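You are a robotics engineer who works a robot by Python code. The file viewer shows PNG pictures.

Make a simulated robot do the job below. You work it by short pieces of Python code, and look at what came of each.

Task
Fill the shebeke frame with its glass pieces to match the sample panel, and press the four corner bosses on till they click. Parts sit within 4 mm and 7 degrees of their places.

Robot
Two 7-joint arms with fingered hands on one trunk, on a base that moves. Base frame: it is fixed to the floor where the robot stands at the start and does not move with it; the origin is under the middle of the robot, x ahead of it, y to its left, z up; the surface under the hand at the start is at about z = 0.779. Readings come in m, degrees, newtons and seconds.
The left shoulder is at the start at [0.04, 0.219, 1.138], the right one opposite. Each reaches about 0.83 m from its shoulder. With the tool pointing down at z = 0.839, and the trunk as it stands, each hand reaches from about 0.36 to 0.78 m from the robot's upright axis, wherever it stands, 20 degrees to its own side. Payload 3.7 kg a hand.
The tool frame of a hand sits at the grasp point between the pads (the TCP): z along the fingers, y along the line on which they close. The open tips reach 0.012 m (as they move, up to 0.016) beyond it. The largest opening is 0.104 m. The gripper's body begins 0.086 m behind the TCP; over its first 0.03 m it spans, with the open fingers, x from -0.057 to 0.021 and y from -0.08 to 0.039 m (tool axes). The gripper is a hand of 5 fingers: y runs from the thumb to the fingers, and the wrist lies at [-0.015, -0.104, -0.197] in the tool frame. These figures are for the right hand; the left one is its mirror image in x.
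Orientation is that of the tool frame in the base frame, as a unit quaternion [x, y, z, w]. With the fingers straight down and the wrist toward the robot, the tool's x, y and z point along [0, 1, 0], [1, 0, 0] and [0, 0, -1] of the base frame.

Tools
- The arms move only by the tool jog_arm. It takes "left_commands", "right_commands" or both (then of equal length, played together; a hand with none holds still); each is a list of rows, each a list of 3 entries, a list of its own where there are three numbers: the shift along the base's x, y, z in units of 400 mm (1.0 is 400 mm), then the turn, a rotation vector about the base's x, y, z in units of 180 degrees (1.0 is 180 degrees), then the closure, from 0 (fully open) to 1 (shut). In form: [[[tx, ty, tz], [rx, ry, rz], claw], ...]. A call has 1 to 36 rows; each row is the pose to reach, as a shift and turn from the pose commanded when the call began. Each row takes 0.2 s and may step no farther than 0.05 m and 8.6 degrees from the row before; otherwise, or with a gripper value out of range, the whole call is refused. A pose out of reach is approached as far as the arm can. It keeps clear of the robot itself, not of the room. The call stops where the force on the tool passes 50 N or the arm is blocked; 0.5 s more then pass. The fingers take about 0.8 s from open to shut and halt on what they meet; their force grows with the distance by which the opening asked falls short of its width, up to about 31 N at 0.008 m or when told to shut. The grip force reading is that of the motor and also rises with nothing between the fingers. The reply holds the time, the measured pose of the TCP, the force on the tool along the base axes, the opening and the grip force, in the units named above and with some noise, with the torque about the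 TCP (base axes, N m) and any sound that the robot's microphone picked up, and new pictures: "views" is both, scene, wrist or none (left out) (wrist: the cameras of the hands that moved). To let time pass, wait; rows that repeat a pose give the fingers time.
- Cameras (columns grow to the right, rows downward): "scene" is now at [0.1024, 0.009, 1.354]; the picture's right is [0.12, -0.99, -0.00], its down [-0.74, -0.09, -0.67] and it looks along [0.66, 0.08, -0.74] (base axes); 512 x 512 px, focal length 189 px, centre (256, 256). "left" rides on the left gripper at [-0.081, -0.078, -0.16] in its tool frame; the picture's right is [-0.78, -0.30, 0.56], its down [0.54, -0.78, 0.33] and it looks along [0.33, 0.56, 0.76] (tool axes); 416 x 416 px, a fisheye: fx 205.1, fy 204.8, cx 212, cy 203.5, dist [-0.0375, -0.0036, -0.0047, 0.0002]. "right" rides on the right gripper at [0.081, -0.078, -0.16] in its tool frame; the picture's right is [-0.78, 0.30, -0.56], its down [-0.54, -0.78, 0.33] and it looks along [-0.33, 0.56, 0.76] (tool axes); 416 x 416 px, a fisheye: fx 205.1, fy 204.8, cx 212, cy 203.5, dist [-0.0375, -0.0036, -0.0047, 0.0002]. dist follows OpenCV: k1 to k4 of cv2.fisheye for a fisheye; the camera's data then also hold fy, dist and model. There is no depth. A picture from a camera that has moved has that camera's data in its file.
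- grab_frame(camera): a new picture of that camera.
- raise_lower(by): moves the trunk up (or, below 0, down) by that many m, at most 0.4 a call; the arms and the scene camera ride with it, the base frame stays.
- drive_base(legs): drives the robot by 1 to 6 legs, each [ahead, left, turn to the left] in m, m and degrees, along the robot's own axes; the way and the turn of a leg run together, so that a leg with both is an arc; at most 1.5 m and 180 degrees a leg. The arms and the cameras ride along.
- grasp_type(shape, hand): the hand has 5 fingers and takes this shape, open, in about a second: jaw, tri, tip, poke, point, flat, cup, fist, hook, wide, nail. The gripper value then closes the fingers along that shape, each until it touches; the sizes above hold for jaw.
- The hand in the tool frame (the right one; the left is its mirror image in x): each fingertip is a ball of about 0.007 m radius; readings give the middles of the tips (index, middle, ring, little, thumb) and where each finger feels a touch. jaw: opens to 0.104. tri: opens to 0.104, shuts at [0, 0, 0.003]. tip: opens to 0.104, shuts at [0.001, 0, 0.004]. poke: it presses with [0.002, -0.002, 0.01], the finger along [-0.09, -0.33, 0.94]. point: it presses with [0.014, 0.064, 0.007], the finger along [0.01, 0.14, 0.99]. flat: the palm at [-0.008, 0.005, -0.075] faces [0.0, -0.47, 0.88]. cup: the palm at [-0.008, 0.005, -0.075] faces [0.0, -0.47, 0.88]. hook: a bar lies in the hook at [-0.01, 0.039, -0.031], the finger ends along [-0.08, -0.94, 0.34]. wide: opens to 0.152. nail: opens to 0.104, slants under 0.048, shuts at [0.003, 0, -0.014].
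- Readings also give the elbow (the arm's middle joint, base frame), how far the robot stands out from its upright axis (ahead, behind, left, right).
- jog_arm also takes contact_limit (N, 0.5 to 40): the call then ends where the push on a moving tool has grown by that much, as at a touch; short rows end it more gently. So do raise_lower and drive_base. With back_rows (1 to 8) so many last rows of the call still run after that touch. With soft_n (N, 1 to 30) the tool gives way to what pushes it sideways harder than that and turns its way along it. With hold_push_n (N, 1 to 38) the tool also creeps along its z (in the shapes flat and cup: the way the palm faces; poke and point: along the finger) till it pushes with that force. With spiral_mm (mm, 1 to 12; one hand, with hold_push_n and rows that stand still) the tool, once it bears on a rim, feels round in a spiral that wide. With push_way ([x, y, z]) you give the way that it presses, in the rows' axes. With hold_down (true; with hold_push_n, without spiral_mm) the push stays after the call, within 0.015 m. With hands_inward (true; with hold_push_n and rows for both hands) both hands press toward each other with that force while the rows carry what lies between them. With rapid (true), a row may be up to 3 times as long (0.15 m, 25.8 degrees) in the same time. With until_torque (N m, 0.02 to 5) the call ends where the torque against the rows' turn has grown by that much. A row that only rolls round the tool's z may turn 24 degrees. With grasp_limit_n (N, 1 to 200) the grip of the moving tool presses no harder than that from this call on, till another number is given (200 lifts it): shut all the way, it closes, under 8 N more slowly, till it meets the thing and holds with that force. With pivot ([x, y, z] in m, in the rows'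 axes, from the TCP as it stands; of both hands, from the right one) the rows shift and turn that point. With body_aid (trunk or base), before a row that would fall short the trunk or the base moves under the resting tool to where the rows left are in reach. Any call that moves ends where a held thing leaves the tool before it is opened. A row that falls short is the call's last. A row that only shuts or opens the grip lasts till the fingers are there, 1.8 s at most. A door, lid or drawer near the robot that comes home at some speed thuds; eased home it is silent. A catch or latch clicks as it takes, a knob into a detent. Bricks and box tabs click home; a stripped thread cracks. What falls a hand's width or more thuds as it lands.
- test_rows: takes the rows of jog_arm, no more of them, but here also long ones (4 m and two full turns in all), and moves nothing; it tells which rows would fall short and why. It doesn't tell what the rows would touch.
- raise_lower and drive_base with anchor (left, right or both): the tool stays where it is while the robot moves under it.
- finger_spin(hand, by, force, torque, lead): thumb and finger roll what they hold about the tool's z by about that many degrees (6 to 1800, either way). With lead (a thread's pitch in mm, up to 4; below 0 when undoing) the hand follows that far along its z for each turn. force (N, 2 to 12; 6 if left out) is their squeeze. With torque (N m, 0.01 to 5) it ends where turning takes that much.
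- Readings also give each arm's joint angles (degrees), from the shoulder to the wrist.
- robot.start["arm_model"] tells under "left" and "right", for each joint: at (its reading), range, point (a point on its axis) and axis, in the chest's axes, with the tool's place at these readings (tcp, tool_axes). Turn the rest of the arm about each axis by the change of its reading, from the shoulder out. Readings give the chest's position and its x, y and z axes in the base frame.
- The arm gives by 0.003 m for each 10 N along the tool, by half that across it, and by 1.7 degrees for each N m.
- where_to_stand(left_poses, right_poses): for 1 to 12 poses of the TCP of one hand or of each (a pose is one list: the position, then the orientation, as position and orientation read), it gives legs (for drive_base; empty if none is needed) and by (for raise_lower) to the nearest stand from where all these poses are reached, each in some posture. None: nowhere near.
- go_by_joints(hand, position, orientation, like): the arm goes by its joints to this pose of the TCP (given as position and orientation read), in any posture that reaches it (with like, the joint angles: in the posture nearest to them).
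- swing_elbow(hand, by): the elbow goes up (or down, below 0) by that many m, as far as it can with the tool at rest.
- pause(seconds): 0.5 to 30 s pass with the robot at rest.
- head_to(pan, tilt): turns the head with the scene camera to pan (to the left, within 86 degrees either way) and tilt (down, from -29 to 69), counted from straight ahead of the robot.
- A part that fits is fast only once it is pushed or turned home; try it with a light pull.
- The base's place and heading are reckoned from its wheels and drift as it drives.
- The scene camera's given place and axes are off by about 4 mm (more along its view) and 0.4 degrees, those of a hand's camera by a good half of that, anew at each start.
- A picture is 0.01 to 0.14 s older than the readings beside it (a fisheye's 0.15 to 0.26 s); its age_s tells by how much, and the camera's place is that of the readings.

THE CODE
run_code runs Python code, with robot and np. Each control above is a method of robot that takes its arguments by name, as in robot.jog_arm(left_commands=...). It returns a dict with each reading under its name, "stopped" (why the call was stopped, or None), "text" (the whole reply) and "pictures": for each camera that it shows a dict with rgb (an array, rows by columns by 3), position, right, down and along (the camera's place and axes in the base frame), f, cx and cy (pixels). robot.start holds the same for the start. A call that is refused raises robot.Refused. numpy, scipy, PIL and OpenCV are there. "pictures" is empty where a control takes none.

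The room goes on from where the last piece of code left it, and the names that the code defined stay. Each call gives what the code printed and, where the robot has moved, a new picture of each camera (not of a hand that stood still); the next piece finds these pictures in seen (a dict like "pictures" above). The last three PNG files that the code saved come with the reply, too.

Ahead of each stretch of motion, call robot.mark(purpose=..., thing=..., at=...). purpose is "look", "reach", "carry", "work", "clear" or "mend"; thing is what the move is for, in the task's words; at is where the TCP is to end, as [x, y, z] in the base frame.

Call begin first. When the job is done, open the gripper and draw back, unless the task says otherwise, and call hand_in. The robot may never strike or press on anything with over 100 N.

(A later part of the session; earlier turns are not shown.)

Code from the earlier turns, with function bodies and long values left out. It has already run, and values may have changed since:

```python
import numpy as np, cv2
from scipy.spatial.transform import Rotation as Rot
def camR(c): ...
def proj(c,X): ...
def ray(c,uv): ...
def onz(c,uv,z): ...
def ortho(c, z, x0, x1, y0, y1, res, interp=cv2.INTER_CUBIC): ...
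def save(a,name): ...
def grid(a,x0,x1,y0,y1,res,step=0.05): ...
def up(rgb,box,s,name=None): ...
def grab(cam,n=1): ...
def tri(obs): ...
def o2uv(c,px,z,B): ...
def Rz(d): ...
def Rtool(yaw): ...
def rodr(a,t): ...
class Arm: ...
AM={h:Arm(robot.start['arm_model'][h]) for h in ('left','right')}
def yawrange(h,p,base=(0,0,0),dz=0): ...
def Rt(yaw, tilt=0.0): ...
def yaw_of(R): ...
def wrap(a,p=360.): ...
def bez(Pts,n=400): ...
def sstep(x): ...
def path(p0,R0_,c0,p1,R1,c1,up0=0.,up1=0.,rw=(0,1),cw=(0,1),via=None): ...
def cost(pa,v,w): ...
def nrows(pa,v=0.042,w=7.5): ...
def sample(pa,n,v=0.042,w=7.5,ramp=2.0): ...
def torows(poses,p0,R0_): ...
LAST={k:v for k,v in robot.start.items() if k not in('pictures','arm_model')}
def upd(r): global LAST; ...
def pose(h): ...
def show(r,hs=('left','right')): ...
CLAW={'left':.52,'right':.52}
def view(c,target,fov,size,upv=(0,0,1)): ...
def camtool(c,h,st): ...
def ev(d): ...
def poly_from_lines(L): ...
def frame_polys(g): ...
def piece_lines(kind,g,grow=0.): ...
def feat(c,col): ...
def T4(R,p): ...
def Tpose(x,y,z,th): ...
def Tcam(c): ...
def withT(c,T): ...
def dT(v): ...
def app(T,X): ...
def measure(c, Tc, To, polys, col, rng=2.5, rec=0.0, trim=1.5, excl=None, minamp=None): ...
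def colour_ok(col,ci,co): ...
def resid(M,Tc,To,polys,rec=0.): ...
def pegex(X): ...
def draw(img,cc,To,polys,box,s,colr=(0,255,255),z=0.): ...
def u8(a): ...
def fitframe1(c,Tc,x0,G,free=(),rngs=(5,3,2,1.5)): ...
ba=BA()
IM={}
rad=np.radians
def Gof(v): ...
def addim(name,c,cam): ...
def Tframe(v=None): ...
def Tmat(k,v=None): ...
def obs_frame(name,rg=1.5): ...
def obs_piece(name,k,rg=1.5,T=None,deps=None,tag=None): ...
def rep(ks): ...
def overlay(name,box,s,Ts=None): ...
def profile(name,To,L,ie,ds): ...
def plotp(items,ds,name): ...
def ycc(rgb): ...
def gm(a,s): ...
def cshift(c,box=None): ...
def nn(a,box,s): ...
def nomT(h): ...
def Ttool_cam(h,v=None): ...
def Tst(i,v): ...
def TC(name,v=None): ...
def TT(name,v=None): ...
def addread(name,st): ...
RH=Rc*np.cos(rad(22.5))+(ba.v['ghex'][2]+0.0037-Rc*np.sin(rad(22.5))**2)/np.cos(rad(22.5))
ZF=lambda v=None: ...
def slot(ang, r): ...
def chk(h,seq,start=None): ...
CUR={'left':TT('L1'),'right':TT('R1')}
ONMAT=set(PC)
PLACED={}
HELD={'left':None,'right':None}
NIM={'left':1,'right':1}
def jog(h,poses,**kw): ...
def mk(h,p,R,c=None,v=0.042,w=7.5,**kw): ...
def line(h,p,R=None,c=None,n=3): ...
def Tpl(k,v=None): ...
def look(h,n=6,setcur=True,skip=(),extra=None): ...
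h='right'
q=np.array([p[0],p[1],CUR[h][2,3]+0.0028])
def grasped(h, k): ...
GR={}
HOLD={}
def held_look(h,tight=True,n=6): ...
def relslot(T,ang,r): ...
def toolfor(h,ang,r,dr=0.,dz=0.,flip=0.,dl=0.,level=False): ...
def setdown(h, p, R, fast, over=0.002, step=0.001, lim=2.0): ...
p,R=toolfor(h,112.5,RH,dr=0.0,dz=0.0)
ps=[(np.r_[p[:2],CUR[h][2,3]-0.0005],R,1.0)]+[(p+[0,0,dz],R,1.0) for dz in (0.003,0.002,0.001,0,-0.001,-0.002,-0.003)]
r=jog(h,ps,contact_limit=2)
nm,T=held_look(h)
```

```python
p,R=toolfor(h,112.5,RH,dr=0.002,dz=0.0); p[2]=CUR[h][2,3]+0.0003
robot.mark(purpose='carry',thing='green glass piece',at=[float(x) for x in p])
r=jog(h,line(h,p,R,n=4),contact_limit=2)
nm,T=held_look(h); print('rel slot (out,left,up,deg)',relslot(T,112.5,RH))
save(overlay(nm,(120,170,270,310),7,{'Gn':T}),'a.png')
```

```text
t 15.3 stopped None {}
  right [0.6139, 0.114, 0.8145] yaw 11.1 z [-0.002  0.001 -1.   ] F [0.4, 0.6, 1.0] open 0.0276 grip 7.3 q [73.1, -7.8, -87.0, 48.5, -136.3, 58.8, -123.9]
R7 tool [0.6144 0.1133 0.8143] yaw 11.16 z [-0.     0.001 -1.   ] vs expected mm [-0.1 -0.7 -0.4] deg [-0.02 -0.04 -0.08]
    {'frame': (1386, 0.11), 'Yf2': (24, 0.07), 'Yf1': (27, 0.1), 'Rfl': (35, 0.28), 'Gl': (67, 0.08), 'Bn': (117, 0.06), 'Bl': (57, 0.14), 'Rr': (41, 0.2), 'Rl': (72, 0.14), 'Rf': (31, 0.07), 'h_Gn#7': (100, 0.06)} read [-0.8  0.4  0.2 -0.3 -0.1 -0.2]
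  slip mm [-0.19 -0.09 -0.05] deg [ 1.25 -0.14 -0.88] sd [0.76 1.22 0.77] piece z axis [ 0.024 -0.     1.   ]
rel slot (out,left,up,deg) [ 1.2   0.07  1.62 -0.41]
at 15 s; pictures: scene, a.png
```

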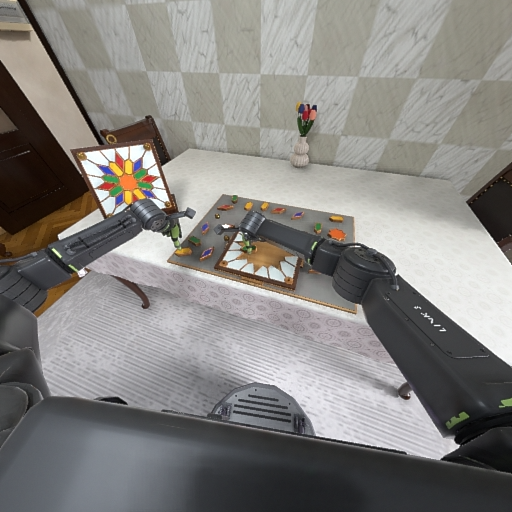

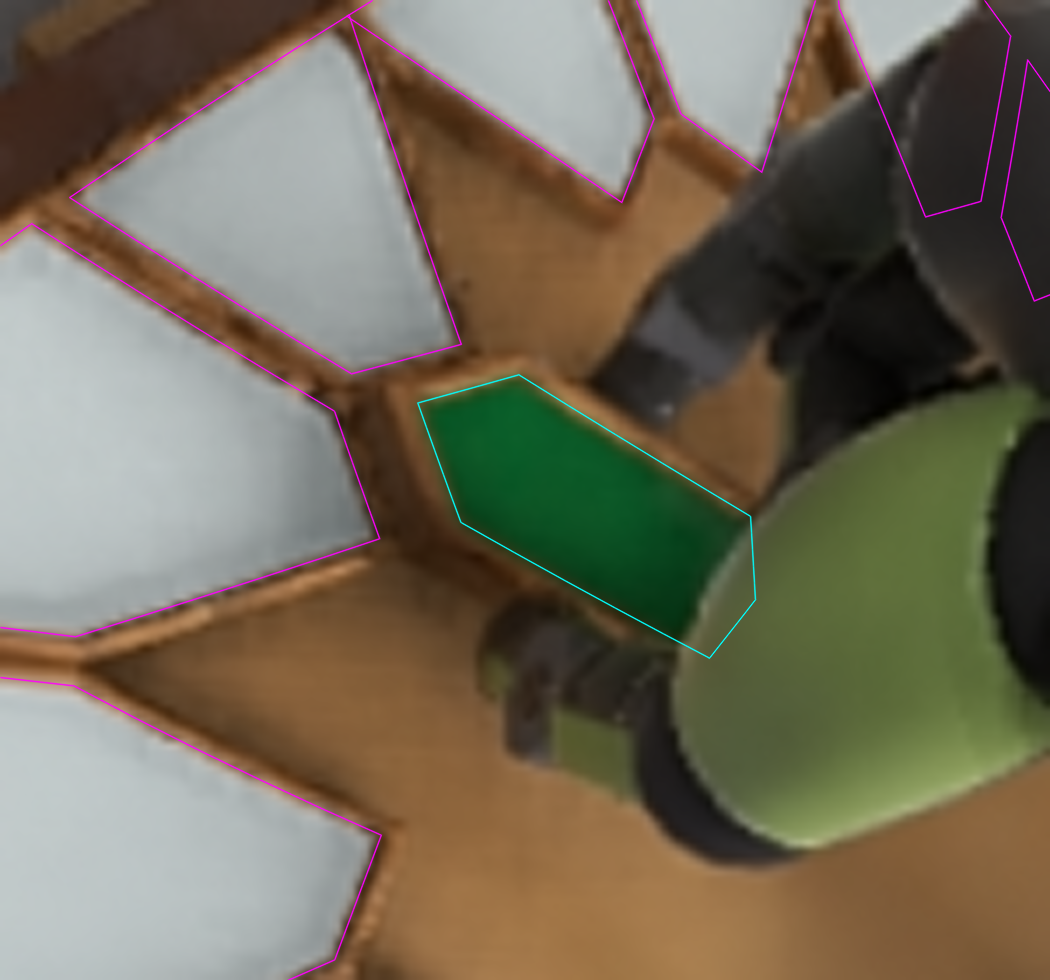

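```python
def chkB(h,seq,Bs=(0.245,0.04,-10),dzt=0.,full=False):
    # poses in the world, as if the base stood at Bs and the trunk were moved by dzt
    b=LAST['robot x, y, heading']; Tn=Tpose(b[0],b[1],0,b[2])@np.linalg.inv(Tpose(Bs[0],Bs[1],dzt,Bs[2]))
    p0,R0_=pose(h); ps=[]; Tp=T4(R0_,p0)
    for p,R in seq:
        T=Tn@T4(R,np.array(p,float)); ps.append((T[:3,3],T[:3,:3],.6))
    r=robot.test_rows(**{h+'_commands':torows(ps,p0,R0_)}); return r['text'] if full else r['text'].split('\n')[0][:330]
def pk(k,yaw,tilt=0,z=0.806): p=ba.v['p_'+k]; return ((p[0],p[1],z),Rt(yaw,tilt))
def sl(ang,r,yaw,tilt=0,z=0.816): p,_=slot(ang,r); return ((p[0],p[1],z),Rt(yaw,tilt))
for Bs in [(0.245,0.04,-10)]:
    print('Gr+',chkB('right',[pk('Gr',20,z=.86),pk('Gr',78.3,z=.86),pk('Gr',78.3),sl(67.5,RH,-33.2,z=.86),sl(67.5,RH,-33.2)],Bs))
    for tl in (-20,20): print('Gr+ tilt',tl,chkB('right',[pk('Gr',20,z=.86),pk('Gr',78.3,tl,z=.86),pk('Gr',78.3,tl),sl(67.5,RH,-33.2,tl,z=.86),sl(67.5,RH,-33.2,tl)],Bs))
    print('Gr-',chkB('right',[pk('Gr',-20,z=.86),pk('Gr',-101.7),sl(67.5,RH,-150,z=.86),sl(67.5,RH,-213.2)],Bs))
    print('Yr',chkB('right',[pk('Yr',0.7),sl(22.5,RH,-78.2)],Bs))
    print('star',chkB('right',[pk('star',24),sl(0,0,11.8)],Bs))
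    for tl in (0,15,25,35): print('Gf',tl,chkB('left',[pk('Gl',-26,z=.86),pk('Gf',-83,tl),sl(-112.5,RH,-33.2,tl)],Bs))
    for tl in (0,15,25): print('Yf1',tl,chkB('left',[pk('Gl',-26,z=.86),pk('Yf1',-100.6,tl),sl(-22.5,RH,-123.2,tl)],Bs))
    for tl in (0,15,25): print('Yf2',tl,chkB('left',[pk('Gl',-26,z=.86),pk('Yf2',-102.3,tl),sl(-157.5,RH,-78.2,tl)],Bs))
print(Rt(-90,20)[:,2])
```

```text
Gr+ right hand would fall short: row 2, 3, 4 (row 2: joint 7 at its end (1 is at the shoulder); short by 0.001 m and 44.0 degrees; another posture of the arm reaches the last pose; with body_aid the robot looks for a place from which the rows are in reach)
Gr+ tilt -20 right hand would fall short: row 2, 3, 4, 5 (row 2: joint 7 at its end (1 is at the shoulder); short by 0.001 m and 39.0 degrees; no clear posture reaches the last pose from here; it does with the base 0.071 m ahead and 0.071 to the left; it does with the tool turned by [14.0, 5.0, -4.0] degrees about the base axes; with body_ai
Gr+ tilt 20 right hand would fall short: row 2, 3, 4 (row 2: joint 7 at its end (1 is at the shoulder); short by 0.001 m and 49.0 degrees; another posture of the arm reaches the last pose; with body_aid the robot looks for a place from which the rows are in reach)
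Gr- right hand would fall short: row 3, 4 (row 3: joint 2, 6 at its end (1 is at the shoulder); short by 0.089 m and 14.0 degrees; another posture of the arm reaches the last pose; with body_aid the robot looks for a place from which the rows are in reach)
Yr every row is in reach
star every row is in reach
Gf 0 left hand would fall short: row 2, 3 (row 2: the arm is stretched; short by 0.056 m and 9.0 degrees; another posture of the arm reaches the last pose; with body_aid the robot looks for a place from which the rows are in reach)
Gf 15 left hand would fall short: row 2 (row 2: the arm is stretched; short by 0.015 m and 3.0 degrees; another posture of the arm reaches the last pose; with body_aid the robot looks for a place from which the rows are in reach)
Gf 25 every row is in reach
Gf 35 every row is in reach
Yf1 0 left hand would fall short: row 2, 3 (row 2: the arm is stretched; short by 0.027 m and 6.0 degrees; the last pose is in reach with the trunk moved by 0.05 m; with body_aid the robot looks for a place from which the rows are in reach)
Yf1 15 every row is in reach
Yf1 25 every row is in reach
Yf2 0 left hand would fall short: row 2 (row 2: the arm is stretched; short by 0.041 m and 7.0 degrees; another posture of the arm reaches the last pose; with body_aid the robot looks for a place from which the rows are in reach)
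Yf2 15 every row is in reach
Yf2 25 every row is in reach
[ 3.42020143e-01  7.59437276e-17 -9.39692621e-01]
at 15 s; pictures: scene
```

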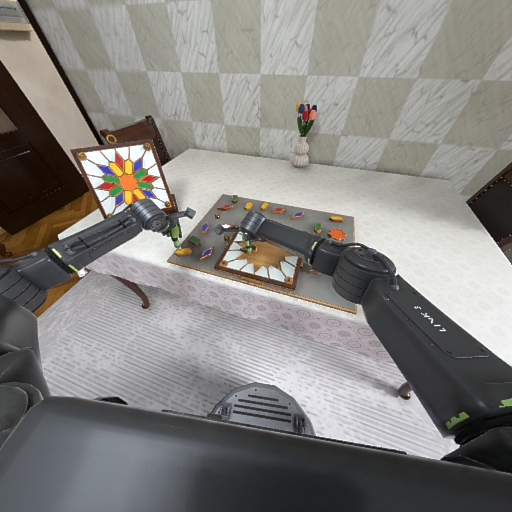

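```python
My=np.diag([1,-1,1.]); Mx=np.diag([-1,1,1.])
def chkM(seq,Bs=(0.245,0.04,-10)):
    # right-hand poses tested with the left arm, mirrored (left arm has the other wrist posture)
    TB=Tpose(Bs[0],Bs[1],0,Bs[2]); out=[]
    for p,R in seq:
        T=np.linalg.inv(TB)@T4(R,np.array(p,float)); T=TB@T4(My@T[:3,:3]@Mx,My@T[:3,3]); out.append((T[:3,3],T[:3,:3]))
    return chkB('left',out,Bs)
print('M Gr+',chkM([pk('Gr',20,z=.86),pk('Gr',78.3),sl(67.5,RH,-33.2,z=.86),sl(67.5,RH,-33.2)]))
print('M Yr',chkM([pk('Yr',0.7),sl(22.5,RH,-78.2)]))
print('M Yr2',chkM([pk('Yr',0.7),sl(157.5,RH,56.8)]))
print('M star',chkM([pk('star',24),sl(0,0,11.8)]))
print('L Gl rev',chkB('left',[pk('Gl',-26.6),sl(67.5,RH,-120,z=.86),sl(67.5,RH,-213.2)]))
print('L Gl rev+',chkB('left',[pk('Gl',-26.6),sl(67.5,RH,60,z=.86),sl(67.5,RH,146.8)]))
print('L Gr',chkB('left',[pk('Gl',-26.6),pk('Gr',-101.7,15),sl(-112.5,RH,-33.2,15)]))
print('L Gl',chkB('left',[pk('Gl',-26.6),sl(-67.5,RH,11.8)]))
print('L Yl',chkB('left',[pk('Yl',20.5),sl(22.5,RH,-78.2)]))
def manifold(h,p,R,Bs,n=60):
    A=AM[h]; Rb=Rz(Bs[2]); ch=np.array([Bs[0],Bs[1],0])+Rb@np.array([0.0045,-0.0017,1.151]); pc=Rb.T@(np.array(p)-ch); out=[]
    rs=np.random.RandomState(0)
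    for i in range(n):
        q=np.array([rs.uniform(20,110),rs.uniform(0,80),rs.uniform(-110,0),rs.uniform(30,120),rs.uniform(-160,160),rs.uniform(-100,100),rs.uniform(-160,160)])
        q,e=A.ik(pc,Rb.T@R,q,100,margin=1)
        if e<1e-3: out.append(np.r_[q,A.fk(q,True)[2][3][2]+1.151])
    out=np.array(out); return out[np.argsort(out[:,2])].round(2) if len(out) else out
np.set_printoptions(suppress=True,linewidth=200)
print(manifold('right',*pk('Gr',78.3),(0.245,0.04,-10)))
```

```text
M Gr+ left hand would fall short: row 1, 3, 4 (row 1: the arm would meet the other arm; short by 0.008 m and 2.0 degrees; the last pose is in reach with the trunk moved by 0.05 m; with body_aid the robot looks for a place from which the rows are in reach)
M Yr left hand would fall short: row 2 (row 2: the arm would meet the other arm; short by 0.316 m and 67.0 degrees; no clear posture reaches the last pose from here; it does with the base -0.071 m ahead and -0.071 to the left and the trunk moved by -0.3; with body_aid the robot looks for a place from which the rows are in reach)
M Yr2 every row is in reach
M star every row is in reach
L Gl rev left hand would fall short: row 3 (row 3: joint 6, 7 at its end (1 is at the shoulder); short by 0.011 m and 71.0 degrees; the last pose is in reach with the trunk moved by -0.1 m; with body_aid the robot looks for a place from which the rows are in reach)
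L Gl rev+ left hand would fall short: row 3 (row 3: joint 6, 7 at its end (1 is at the shoulder); short by 0.036 m and 71.0 degrees; the last pose is in reach with the trunk moved by -0.1 m; with body_aid the robot looks for a place from which the rows are in reach)
L Gr left hand would fall short: row 2, 3 (row 2: the arm would meet the other arm; short by 0.153 m and 22.0 degrees; another posture of the arm reaches the last pose; with body_aid the robot looks for a place from which the rows are in reach)
L Gl every row is in reach
L Yl left hand would fall short: row 1, 2 (row 1: joint 4 at its end (1 is at the shoulder); short by 0.009 m and 0.0 degrees; another posture of the arm reaches the last pose; with body_aid the robot looks for a place from which the rows are in reach)
[[  96.54   14.74 -145.91   53.98    1.57   49.09   82.08    1.16]
 [  96.48   14.84 -145.63   54.      1.2    49.07   82.26    1.16]
 [  96.4    14.9  -145.42   53.93    0.93   49.11   82.39    1.16]
 [  96.09   15.32 -144.28   53.93   -0.6    49.11   83.13    1.16]
 [  95.46   16.2  -141.9    54.01   -3.75   49.11   84.65    1.16]
 [  92.17   19.48 -131.55   53.95  163.    -50.03  -89.06    1.14]
 [  92.16   19.53 -131.46   54.02  162.87  -50.01  -88.98    1.14]
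 [  89.83   21.2  -124.96   53.94  -24.99   51.12   94.61    1.13]
 [  87.06   22.77 -117.7    53.94  -33.32   52.7    98.22    1.12]
 [  84.7    23.77 -111.83   53.94  -39.69   54.24  100.8     1.11]
 [  82.26   24.57 -105.94   53.99  134.2   -55.97  -76.91    1.1 ]
 [  81.56   24.7  -104.32   53.93  -47.42   56.48  103.67    1.1 ]
 [  80.03   25.01 -100.75   53.93  -50.94   57.64  104.86    1.09]
 [  77.23   25.37  -94.28   53.98  122.9   -59.87  -73.24    1.08]
 [  75.76   25.45  -90.89   54.02  -60.24   61.09  107.66    1.07]
 [  74.3    25.39  -87.54   53.93  -63.26   62.36  108.38    1.07]
 [  71.69   25.19  -81.55   53.97  111.45  -64.69  -70.45    1.05]
 [  69.09   24.7   -75.48   53.94  106.2   -67.16  -69.55    1.04]
 [  66.25   23.84  -68.68   53.93  -79.59   70.02  111.19    1.03]
 [  65.4    23.52  -66.61   53.93  -81.35   70.91  111.35    1.03]
 [  64.36   23.13  -64.06   54.     96.5   -72.03  -68.48    1.02]
 [  63.65   22.77  -62.25   53.94   94.99  -72.83  -68.43    1.02]
 [  60.78   21.14  -54.72   53.94   88.63  -76.2   -68.31    1.01]
 [  59.42   20.19  -50.98   53.99  -94.56   77.89  111.63    1.  ]
 [  58.22   19.19  -47.44   53.94   82.42  -79.54  -68.58    1.  ]
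 [  58.13   19.12  -47.18   53.94   82.2   -79.65  -68.6     1.  ]
 [  58.07   19.06  -47.01   53.93   82.05  -79.73  -68.61    1.  ]
 [  57.12   18.18  -44.1    53.94   79.54  -81.08  -68.83    0.99]
 [  55.     15.81  -37.03   53.94   73.31  -84.36  -69.63    0.98]
 [  53.49   13.68  -31.32   53.95   68.15  -86.99  -70.55    0.97]
 [  52.95   12.75  -28.98   53.94   66.01  -88.06  -71.01    0.97]
 [  52.54   12.06  -27.25   54.     64.4   -88.85  -71.34    0.97]
 [  50.88    8.08  -18.06   53.94   55.65  -92.86  -73.69    0.96]
 [  50.69    7.54  -16.89   53.98 -125.52   93.36  105.99    0.96]
 [  52.02  -11.89   24.66   53.95   10.89 -104.82  -91.95    0.97]
 [  59.74  -21.33   51.89   54.    163.    104.14   74.7     1.  ]
 [  59.76  -21.3    51.89   53.92  163.    104.11   74.71    1.  ]
 [  59.76  -21.31   51.89   53.93  163.    104.11   74.71    1.  ]
 [  59.76  -21.3    51.89   53.91  163.    104.1    74.71    1.  ]
 [  59.77  -21.3    51.89   53.91  163.    104.1    74.72    1.  ]
 [  59.78  -21.32   51.94   53.93  162.95  104.1    74.69    1.  ]
 [  90.42  -21.7   126.58   53.94   99.91   80.76   54.43    1.13]]
at 15 s; pictures: scene
```

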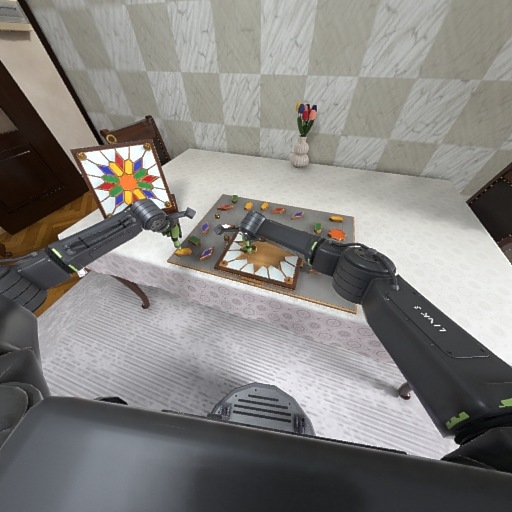

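```python
def path2(T0,c0,p1,R1,c1,v0=0.,up0=0.,up1=0.,v1=0.,rw=(0.05,0.9),cw=(0.2,0.9),via=None):
    p0=T0[:3,3];R0_=T0[:3,:3];Z=np.array([0,0,1.]);p1=np.array(p1,float)
    pa=path(p0+Z*v0,R0_,c0,p1+Z*v1,R1,c1,up0,up1,rw,cw,via); Ps=[pa['P']];Rs=[pa['R']];cs=[pa['c']]
    if v0: Ps.insert(0,np.linspace(p0,p0+Z*v0,20,endpoint=False));Rs.insert(0,Rot.from_matrix(np.repeat(R0_[None],20,0)));cs.insert(0,np.full(20,c0))
    if v1: Ps.append(np.linspace(p1+Z*v1,p1,21)[1:]);Rs.append(Rot.from_matrix(np.repeat(R1[None],20,0)));cs.append(np.full(20,c1))
    return dict(P=np.concatenate(Ps),R=Rot.concatenate(Rs),c=np.concatenate(cs))
def mk2(h,p,R,c=None,c0=None,v=0.042,w=7.5,ramp=3.0,**kw):
    c0=CLAW[h] if c0 is None else c0
    pa=path2(CUR[h],c0,p,R,c0 if c is None else c,**kw); n=int(np.ceil(cost(pa,v,w)[-1]+ramp)); n=max(n,3)
    return sample(pa,n,v,w,min(ramp,n/2))
def release(h,T,c):
    k=HELD[h]; HELD[h]=None; n=sum(1 for x in ba.v if x.startswith('s_'+k+'#')); PLACED[k]='s_%s#%d'%(k,n)
    ba.var(PLACED[k],[T[0,3],T[1,3],np.degrees(np.arctan2(T[1,0],T[0,0]))],[.004,.004,8])
    return [(CUR[h][:3,3].copy(),CUR[h][:3,:3].copy(),c)]
BS=(0.245,0.04,-10); b=LAST['robot x, y, heading']; TnB=Tpose(b[0],b[1],0,b[2])@np.linalg.inv(Tpose(BS[0],BS[1],0,BS[2]))
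Tg=TnB@T4(Rt(-20.8),np.r_[ba.v['p_star'][:2],0.855]); print(Tg[:3,3],yaw_of(Tg[:3,:3]))
SLOT={'Gn':(112.5,RH)}
robot.mark(purpose='clear',thing='green glass piece',at=[float(x) for x in Tg[:3,3]])
ps=release(h,T,0.64)
r=jog(h,ps); print(r['right_fingertips'])
nm=look(h); print('Gn',relslot(Tpl('Gn'),*SLOT['Gn']),ba.v['dzp'])
ps=mk2(h,Tg[:3,3],Tg[:3,:3],0.25,v0=0.02,up0=0.04)
r=jog(h,ps); print(r['right_fingertips'])
nm=look(h); print('Gn',relslot(Tpl('Gn'),*SLOT['Gn']),ba.v['dzp'])
```

```text
[ 0.54744306 -0.19066698  0.855     ] -10.799999999999997
t 16.6 stopped None {}
  right [0.6141, 0.1141, 0.814] yaw 11.1 z [-0.002  0.001 -1.   ] F [0.2, 0.1, 0.4] open 0.0372 grip 0.0 q [73.0, -7.9, -87.0, 48.4, -136.4, 58.7, -123.9]
[[-0.0007, 0.0257, 0.0046], [-0.0085, -0.0035, -0.0485], [-0.0252, -0.0073, -0.0585], [-0.0359, -0.008, -0.0657], [0.0003, -0.0263, 0.0029]]
R8 tool [0.6145 0.1136 0.814 ] yaw 11.17 z [-0.002  0.001 -1.   ] vs expected mm [ 0.1  0.4 -0.3] deg [-0.01  0.08  0.02]
    {'frame': (1388, 0.1), 'Yf2': (24, 0.1), 'Yf1': (27, 0.13), 'Rfl': (32, 0.22), 'Gl': (67, 0.07), 'Bn': (115, 0.05), 'Bl': (59, 0.13), 'Rr': (41, 0.18), 'Rl': (74, 0.14), 'Rf': (32, 0.16), 's_Gn#0': (101, 0.06)} read [-0.6  0.3  0.   0.1 -0.1 -0.2]
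Gn [ 0.86 -0.52 -0.08 -0.92] [0.0069197]
t 19.5 stopped None {}
  right [0.5476, -0.1911, 0.8549] yaw -10.7 z [ 0.001 -0.004 -1.   ] F [-0.3, -0.1, -0.5] open 0.077 grip 0.1 q [77.0, 44.3, -90.7, 103.2, -138.1, 72.5, -101.5]
[[0.0003, 0.0448, 0.0043], [-0.0091, -0.0038, -0.046], [-0.0254, -0.0072, -0.0571], [-0.0378, -0.007, -0.0619], [0.0001, -0.0472, 0.0028]]
R9 tool [ 0.5462 -0.1906  0.8536] yaw -10.41 z [ 0.001 -0.003 -1.   ] vs expected mm [-1.3  0.1 -1.4] deg [-0.18 -0.06  0.39]
    {'frame': (856, 0.1), 'Gr': (40, 0.06), 'Br': (77, 0.07), 'Bf': (29, 0.18), 'star': (71, 0.11), 'Rr': (106, 0.12)} read [ 0.3 -1.5  1.3  0.   0.4 -1.5]
Gn [ 0.84 -0.51 -0.04 -0.91] [0.00696326]
at 19 s; pictures: scene, right
```

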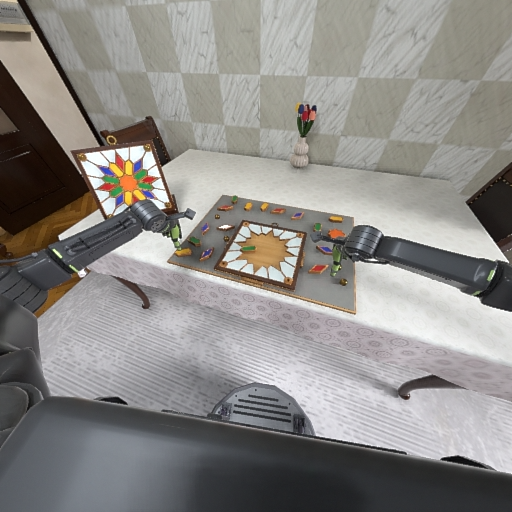

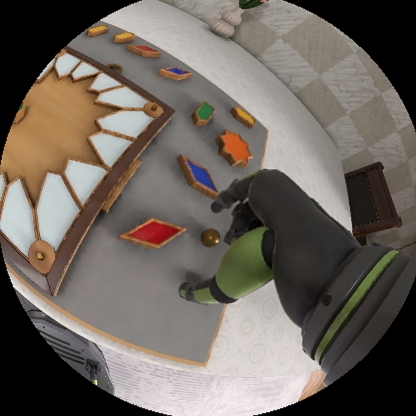

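```python
h='left'; nm=look(h); p=ba.v['p_Yl']; R=Rt(p[2]-90); zt=ba.v['ztop'][0]; print(p,zt)
robot.mark(purpose='reach',thing='yellow glass piece',at=[float(p[0]),float(p[1]),float(zt-0.001)])
r=jog(h,mk2(h,(p[0],p[1],zt+0.003),R,0.58,v=0.025,ramp=2))
r=jog(h,line(h,(p[0],p[1],zt-0.008),R,n=10),contact_limit=2); print(r['left_fingertips'])
nm=look(h); print('tool - top',CUR[h][2,3]-ba.v['ztop'][0], 'piece in tool',(np.linalg.inv(CUR[h])@Tmat('Yl'))[:3,3].round(4))
save(overlay(nm,(160,130,360,310),5),'a.png')
```

```text
L2 tool [0.5757 0.3706 0.8586] yaw 20.31 z [ 0.001 -0.008 -1.   ] vs expected mm [-0.6  0.1  0.6] deg [-0.05  0.13  0.39]
    {'frame': (434, 0.09), 'Yl': (101, 0.14), 'Rfl': (38, 0.13), 'Gl': (90, 0.06), 'Bn': (119, 0.12), 'Bl': (66, 0.17), 'Rl': (68, 0.13)} read [ 0.1 -0.6  0.3  0.2 -0.7 -0.5]
[  0.57440208   0.3724108  110.4253652 ] 0.8069468095532367
t 20.7 stopped None {}
  left [0.5748, 0.3722, 0.8095] yaw 20.1 z [ 0.  0. -1.] F [0.0, -0.4, -0.4] open 0.0444 grip 0.0 q [55.7, 55.7, -65.9, 87.0, 40.7, -61.2, 58.0]
t 23.0 stopped stopped in row 9 (left hand): the force on the tool changed by as much as was asked; the commanded pose now lies on the row's line, as far along as the tool got {}
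  left [0.5737, 0.3713, 0.8027] yaw 20.1 z [ 0.  0. -1.] F [0.5, 0.5, 0.7] open 0.044 grip 0.0 q [54.9, 55.3, -66.0, 86.7, 39.9, -60.6, 58.5]
[[0.0, 0.0288, 0.0041], [0.0092, -0.0033, -0.0473], [0.0256, -0.0073, -0.0556], [0.0372, -0.0082, -0.0621], [-0.0007, -0.0297, 0.0032]]
L3 tool [0.5743 0.3719 0.8032] yaw 20.19 z [-0.     0.001 -1.   ] vs expected mm [0.6 0.6 0.5] deg [0.06 0.01 0.08]
    {'frame': (270, 0.07), 'Yl': (100, 0.11), 'Yf1': (25, 0.07), 'Rfl': (37, 0.23), 'Gl': (105, 0.09), 'Bn': (157, 0.08), 'Bl': (60, 0.19), 'Rl': (75, 0.21)} read [ 0.3  0.8 -0.5 -0.1  0.3 -0.4]
tool - top -0.003744654333429187 piece in tool [ 0.0003  0.0002 -0.0037]
at 23 s; pictures: scene, left, a.png
```

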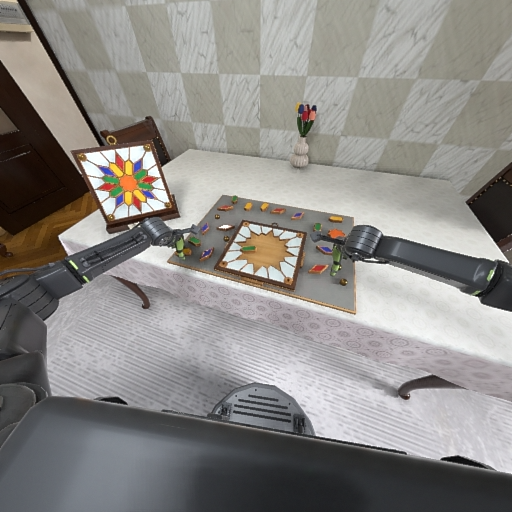

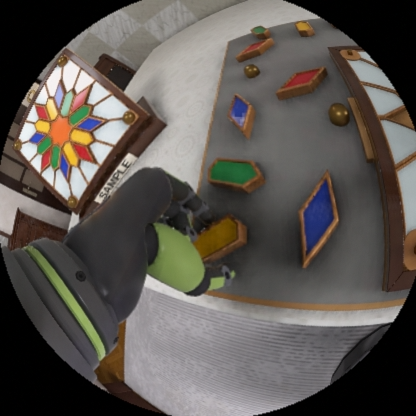

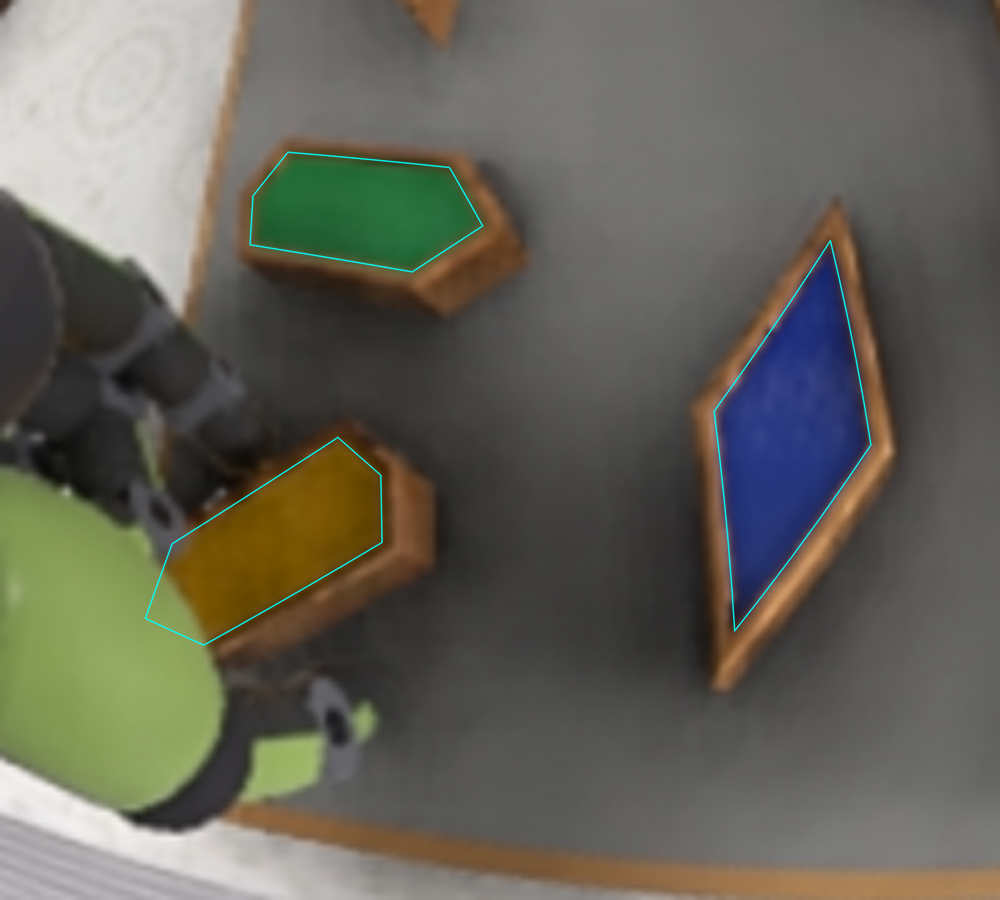

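```python
p=ba.v['p_Yl']; R=Rt(p[2]-90); q=np.array([p[0],p[1],CUR[h][2,3]+0.0033])
r=jog(h,[(q,R,0.66),(q,R,1.0)],grasp_limit_n=8); print(r['left_fingertips'],r.get('left_touch'))
nm=grasped(h,'Yl'); a=overlay(nm,(170,180,290,300),6,{'Yl':GR['Yl']['Tq'](ba.v)})
p,R=toolfor(h,157.5,RH,dr=-0.003,dz=0.009); print(p,yaw_of(R))
ok=0.026<r['left_opening']<0.031 and (nm,GR['Yl']['qv']) in ba.blocks
if ok:
    robot.mark(purpose='carry',thing='yellow glass piece',at=[float(x) for x in p])
    ps=mk2(h,p,R,v0=0.015,up0=0.045,up1=0.035,v1=0.01); print(len(ps),[np.round(q[0],3).tolist() for q in ps])
    r=jog(h,ps)
    nm,T=held_look(h); print('rel slot (out,left,up,deg)',relslot(T,157.5,RH),'Gn',relslot(Tpl('Gn'),*SLOT['Gn']),ba.v['dzp'])
    save(overlay(nm,(120,100,380,360),4,{'Yl':T,'Gn':Tpl('Gn')}),'b.png')
save(a,'a.png')
```

```text
t 25.5 stopped None {}
  left [0.5747, 0.3732, 0.8057] yaw 20.6 z [-0.003 -0.001 -1.   ] F [0.3, -0.6, 0.8] open 0.0262 grip 8.2 q [55.1, 55.4, -65.8, 86.6, 40.2, -61.0, 58.6]
[[0.0, 0.0181, 0.0041], [0.0086, -0.0047, -0.0577], [0.0252, -0.0064, -0.0641], [0.0369, -0.0059, -0.0698], [-0.0001, -0.021, 0.0034]] [[0.0, 0.0141, 0.0041], None, None, None, [-0.0006, -0.0157, 0.0026]]
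L4 tool [0.5741 0.3734 0.8055] yaw 20.68 z [-0.002  0.    -1.   ] vs expected mm [-0.4  1.1 -0.9] deg [0.   0.1  0.25]
    {'frame': (260, 0.06), 'Yf1': (25, 0.06), 'Rfl': (38, 0.22), 'Gl': (106, 0.08), 'Bn': (154, 0.08), 'Bl': (68, 0.15), 'Rl': (71, 0.2), 'q_Yl#0': (103, 0.11)} read [ 0.4 -0.5  0.2 -0.3  0.  -0.3]
  moved by pinch [-2.08 -1.29  0.23] in tool mm [-1.7 -2.2 -1.3] sd [0.84 0.89 0.4 ]
[0.57728342 0.08803865 0.82294368] 56.88800422396701
12 [[0.574, 0.373, 0.812], [0.574, 0.373, 0.831], [0.574, 0.348, 0.848], [0.575, 0.311, 0.855], [0.575, 0.274, 0.859], [0.576, 0.236, 0.86], [0.576, 0.198, 0.861], [0.576, 0.16, 0.859], [0.577, 0.123, 0.856], [0.577, 0.093, 0.847], [0.577, 0.088, 0.829], [0.577, 0.088, 0.823]]
t 28.9 stopped None {}
  left [0.5782, 0.086, 0.8223] yaw 56.6 z [ 0.001  0.002 -1.   ] F [0.5, 0.1, -0.5] open 0.0267 grip 8.2 q [62.9, 7.2, -70.1, 68.8, 23.6, -106.4, 105.9]
L5 tool [0.5774 0.0866 0.8213] yaw 56.76 z [ 0.001 -0.002 -1.   ] vs expected mm [ 0.1 -1.5 -1.6] deg [-0.08 -0.12 -0.13]
    {'frame': (1474, 0.12), 'Yf2': (37, 0.1), 'Yf1': (38, 0.08), 'Gl': (29, 0.1), 'Bl': (27, 0.17), 'Rl': (49, 0.22), 's_Gn#0': (93, 0.14), 'h_Yl#5': (94, 0.11)} read [ 1.   0.   1.   1.  -0.7 -0.6]
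  slip mm [ 0.01 -0.01  0.01] deg [ 0.46 -0.12 -0.63] sd [0.77 1.18 0.74] piece z axis [0.004 0.007 1.   ]
rel slot (out,left,up,deg) [-3.44  0.85  7.43 -0.75] Gn [ 1.05 -0.27  0.66 -0.63] [0.0076553]
at 29 s; pictures: scene, left, b.png, a.png
```

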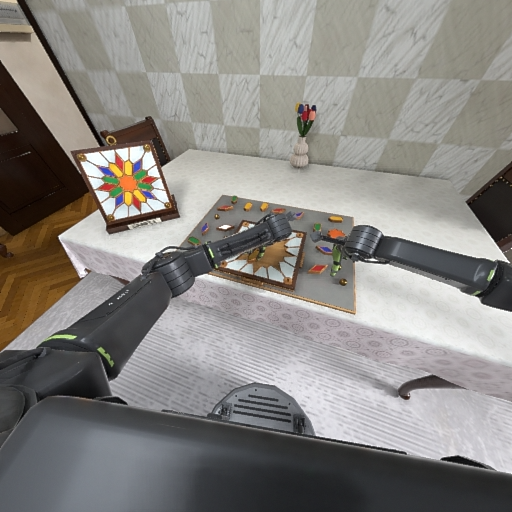

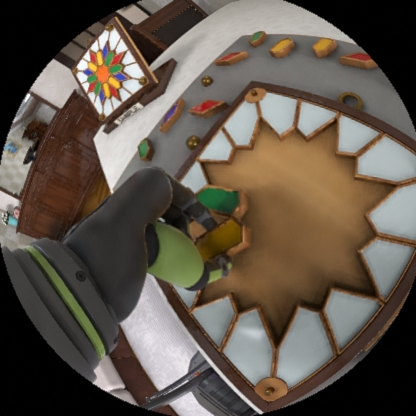

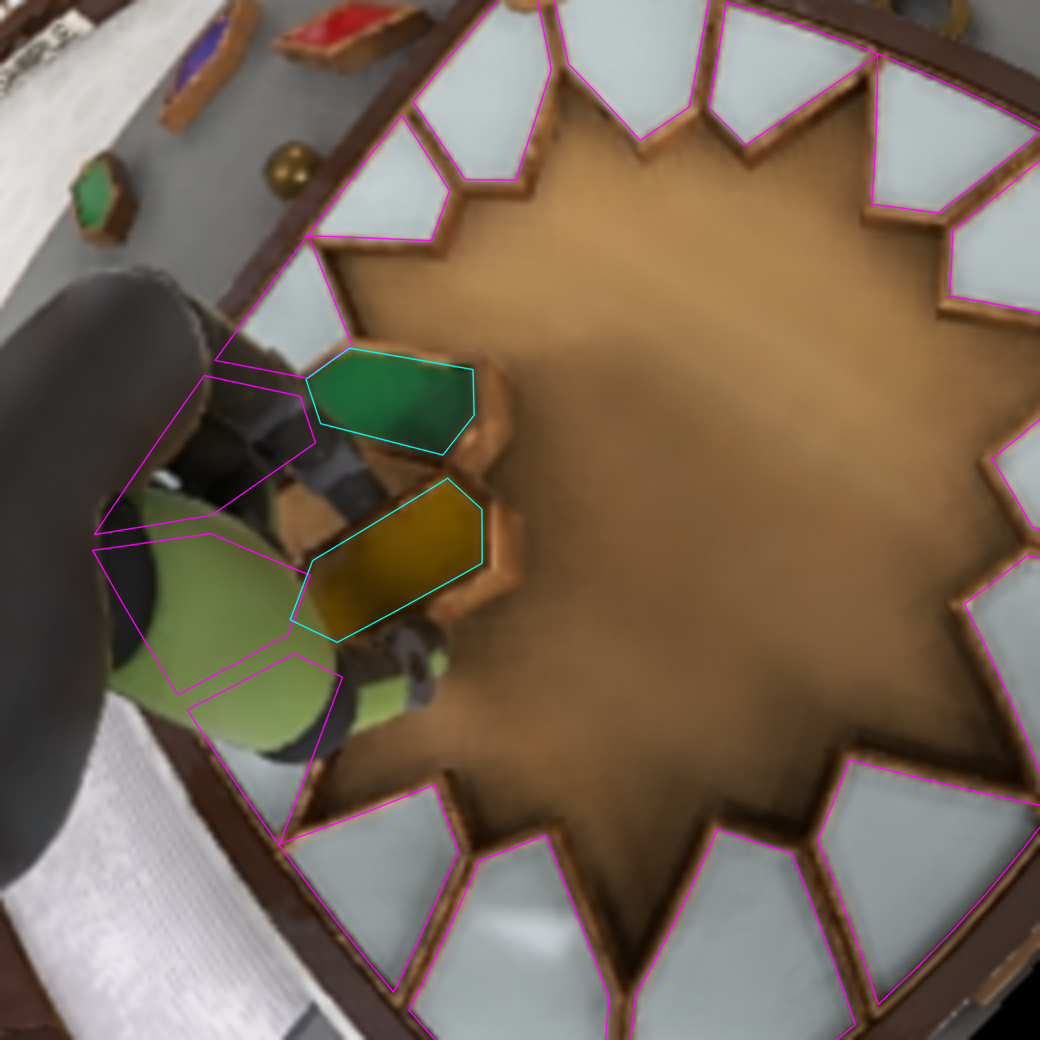

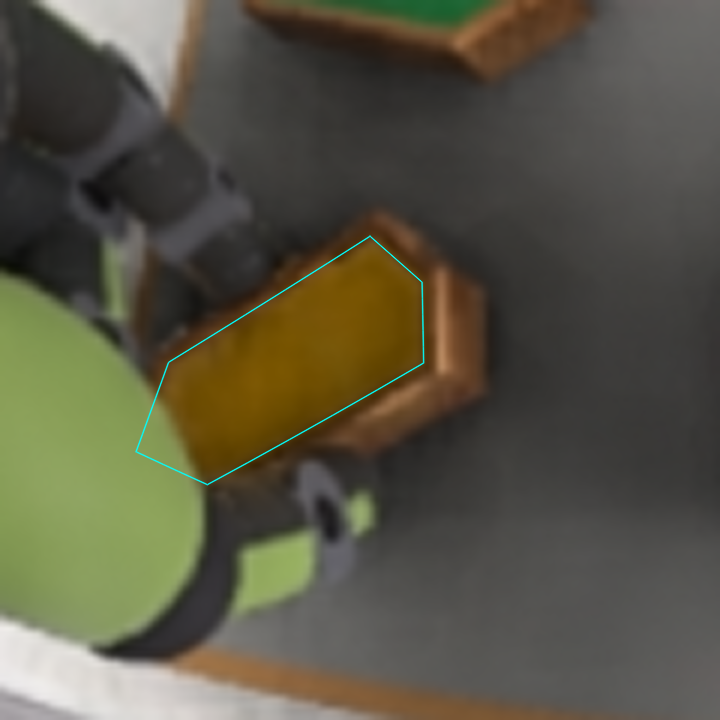

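```python
def seatz(): return ba.v['dzp'][0]-0.007
def lower(h,ang,r_,dr=0.,dl=0.,first=None,flip=0.,hs=(0.004,0.002,0.001,0.0002,-0.0006,-0.0014,-0.0022),lim=2):
    p,R=toolfor(h,ang,r_,dr=dr,dl=dl,dz=seatz(),flip=flip); z0=CUR[h][2,3]; ps=[]
    if first is not None:
        p1,_=toolfor(h,ang,r_,dr=first,dl=dl,flip=flip); ps.append((np.r_[p1[:2],z0-0.001],R,1.0)); z0-=0.001
    while z0-p[2]>hs[0]+0.0045: z0-=0.004; ps.append((np.r_[p[:2],z0],R,1.0))
    ps+=[(p+[0,0,dz],R,1.0) for dz in hs if p[2]+dz<z0]
    return jog(h,ps,contact_limit=lim)
r=lower(h,157.5,RH,dr=0.0006,first=-0.001)
nm,T=held_look(h); print('rel slot (out,left,up,deg)',relslot(T,157.5,RH),'Gn',relslot(Tpl('Gn'),*SLOT['Gn']),ba.v['dzp'])
def dbg(nm,col,tag,box,s):
    F=feat(IM[nm],col); im=u8(np.repeat(up(F,box,s)[...,None],3,2)*3+60); M=ba.blocks[(nm,tag)]['M']
    for u in M[:,7:9]: cv2.circle(im,tuple(int(x) for x in (u-box[:2]+.5)*s),1,(255,0,0),-1)
    return im
box=(180,170,280,290)
save(np.hstack([overlay(nm,box,7,{'Yl':T,'Gn':Tpl('Gn')}),dbg(nm,'yellow','h_Yl#%d'%NIM[h],box,7)]),'a.png')
```

```text
t 30.1 stopped stopped in row 4 (left hand): the force on the tool changed by as much as was asked; the commanded pose now lies on the row's line, as far along as the tool got {}
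  left [0.5749, 0.0886, 0.8203] yaw 57.6 z [-0.003  0.003 -1.   ] F [0.2, -0.8, -0.7] open 0.0272 grip 8.5 q [62.5, 7.5, -69.9, 69.4, 23.4, -107.0, 106.5]
L6 tool [0.5743 0.0898 0.82  ] yaw 57.59 z [-0.001 -0.001 -1.   ] vs expected mm [-0.6  1.2 -0.3] deg [-0.22 -0.12  0.  ]
    {'frame': (1457, 0.12), 'Yf2': (36, 0.1), 'Yf1': (38, 0.08), 'Gl': (29, 0.08), 'Bl': (23, 0.13), 'Rl': (51, 0.17), 's_Gn#0': (103, 0.19), 'h_Yl#6': (93, 0.16)} read [ 1.1  0.7  0.3  0.6 -1.1 -0. ]
  slip mm [0.15 0.11 0.01] deg [ 0.45  1.02 -0.11] sd [0.79 0.92 0.72] piece z axis [-0.011  0.017  1.   ]
rel slot (out,left,up,deg) [ 1.48 -0.45  6.2   0.61] Gn [ 1.14 -0.31  0.79 -0.31] [0.00779017]
at 30 s; pictures: scene, a.png
```

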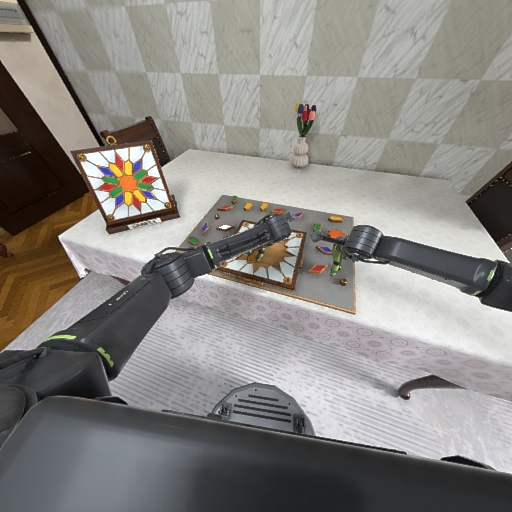

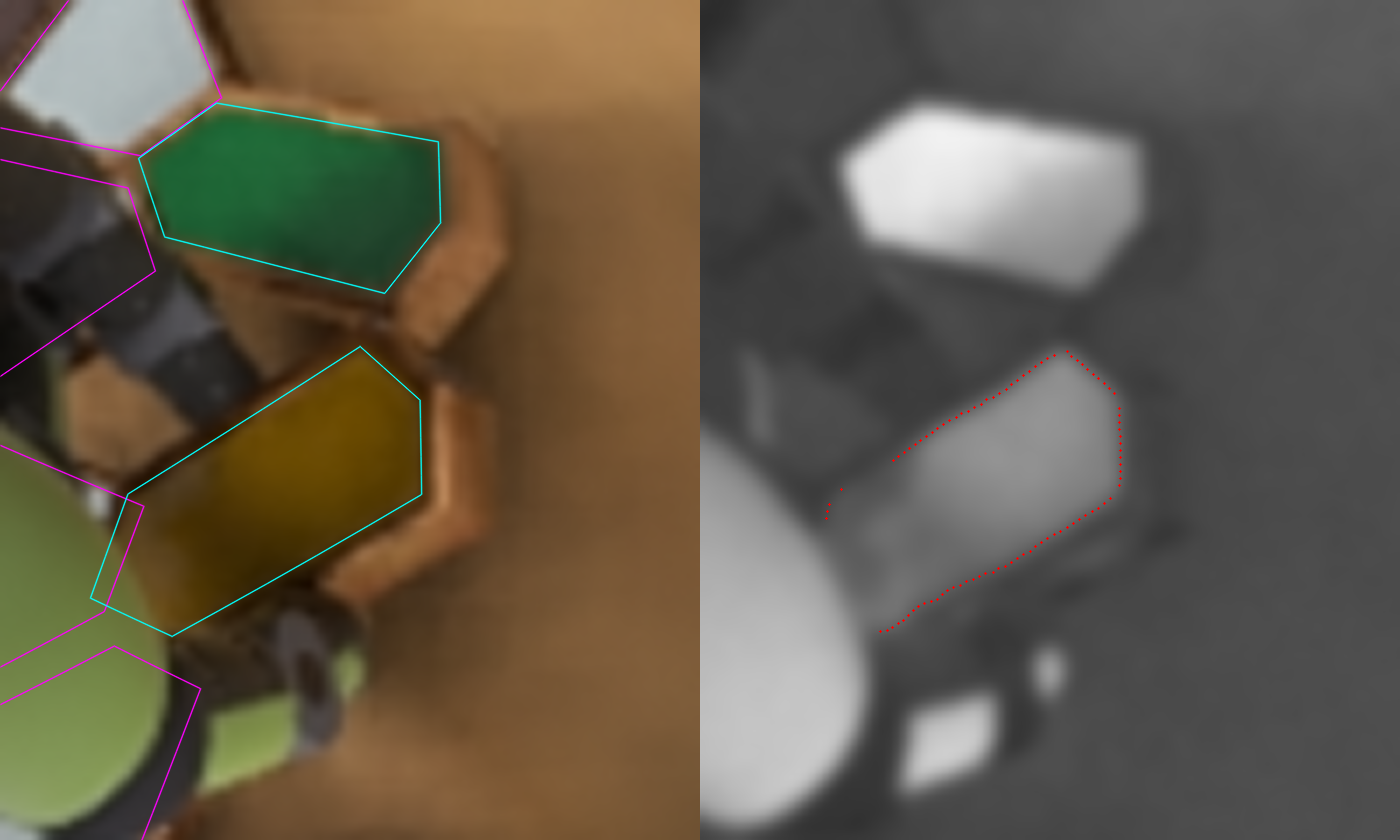

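```python
print(r.get('left_touch'))
p,R=toolfor(h,157.5,RH,dr=0.0004,dz=seatz()); p1,_=toolfor(h,157.5,RH,dr=-0.0008,dz=seatz()); z0=CUR[h][2,3]
ps=[(np.r_[p1[:2],z0+0.0002],R,1.0),(p1+[0,0,0.003],R,1.0),(p+[0,0,0.0015],R,1.0)]+[(p+[0,0,dz],R,1.0) for dz in (0.0006,-0.0002,-0.001,-0.0018)]
r=jog(h,ps,contact_limit=2)
nm,T=held_look(h); print('rel slot (out,left,up,deg)',relslot(T,157.5,RH),'Gn',relslot(Tpl('Gn'),*SLOT['Gn']),ba.v['dzp'])
save(np.hstack([overlay(nm,box,7,{'Yl':T,'Gn':Tpl('Gn')}),dbg(nm,'yellow','h_Yl#%d'%NIM[h],box,7)]),'a.png')
```

```text
[[0.0003, 0.0142, 0.0041], None, None, None, [-0.0002, -0.0157, 0.0031]]
t 31.9 stopped stopped in row 6 (left hand): the force on the tool changed by as much as was asked; the commanded pose now lies on the row's line, as far along as the tool got {}
  left [0.575, 0.0885, 0.8164] yaw 57.0 z [-0.001  0.002 -1.   ] F [0.7, -2.0, -0.6] open 0.0272 grip 7.8 q [62.2, 7.5, -70.0, 68.9, 23.2, -106.3, 106.1]
L7 tool [0.5752 0.0897 0.816 ] yaw 57.11 z [-0.003  0.    -1.   ] vs expected mm [ 0.2  1.2 -0.4] deg [-0.12  0.08  0.1 ]
    {'frame': (1444, 0.12), 'Yf2': (36, 0.12), 'Yf1': (38, 0.08), 'Gl': (31, 0.11), 'Bl': (24, 0.15), 'Rl': (51, 0.22), 's_Gn#0': (95, 0.39), 'h_Yl#7': (100, 0.15)} read [ 0.4  1.1  0.4  0.7  0.  -0.5]
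  slip mm [-0.08  0.27 -0.04] deg [0.62 0.66 0.24] sd [0.78 0.92 0.7 ] piece z axis [-0.003  0.014  1.   ]
rel slot (out,left,up,deg) [ 0.56 -1.01  2.22  0.5 ] Gn [ 1.17 -0.39  0.74 -0.17] [0.00773832]
at 32 s; pictures: scene, left, a.png
```

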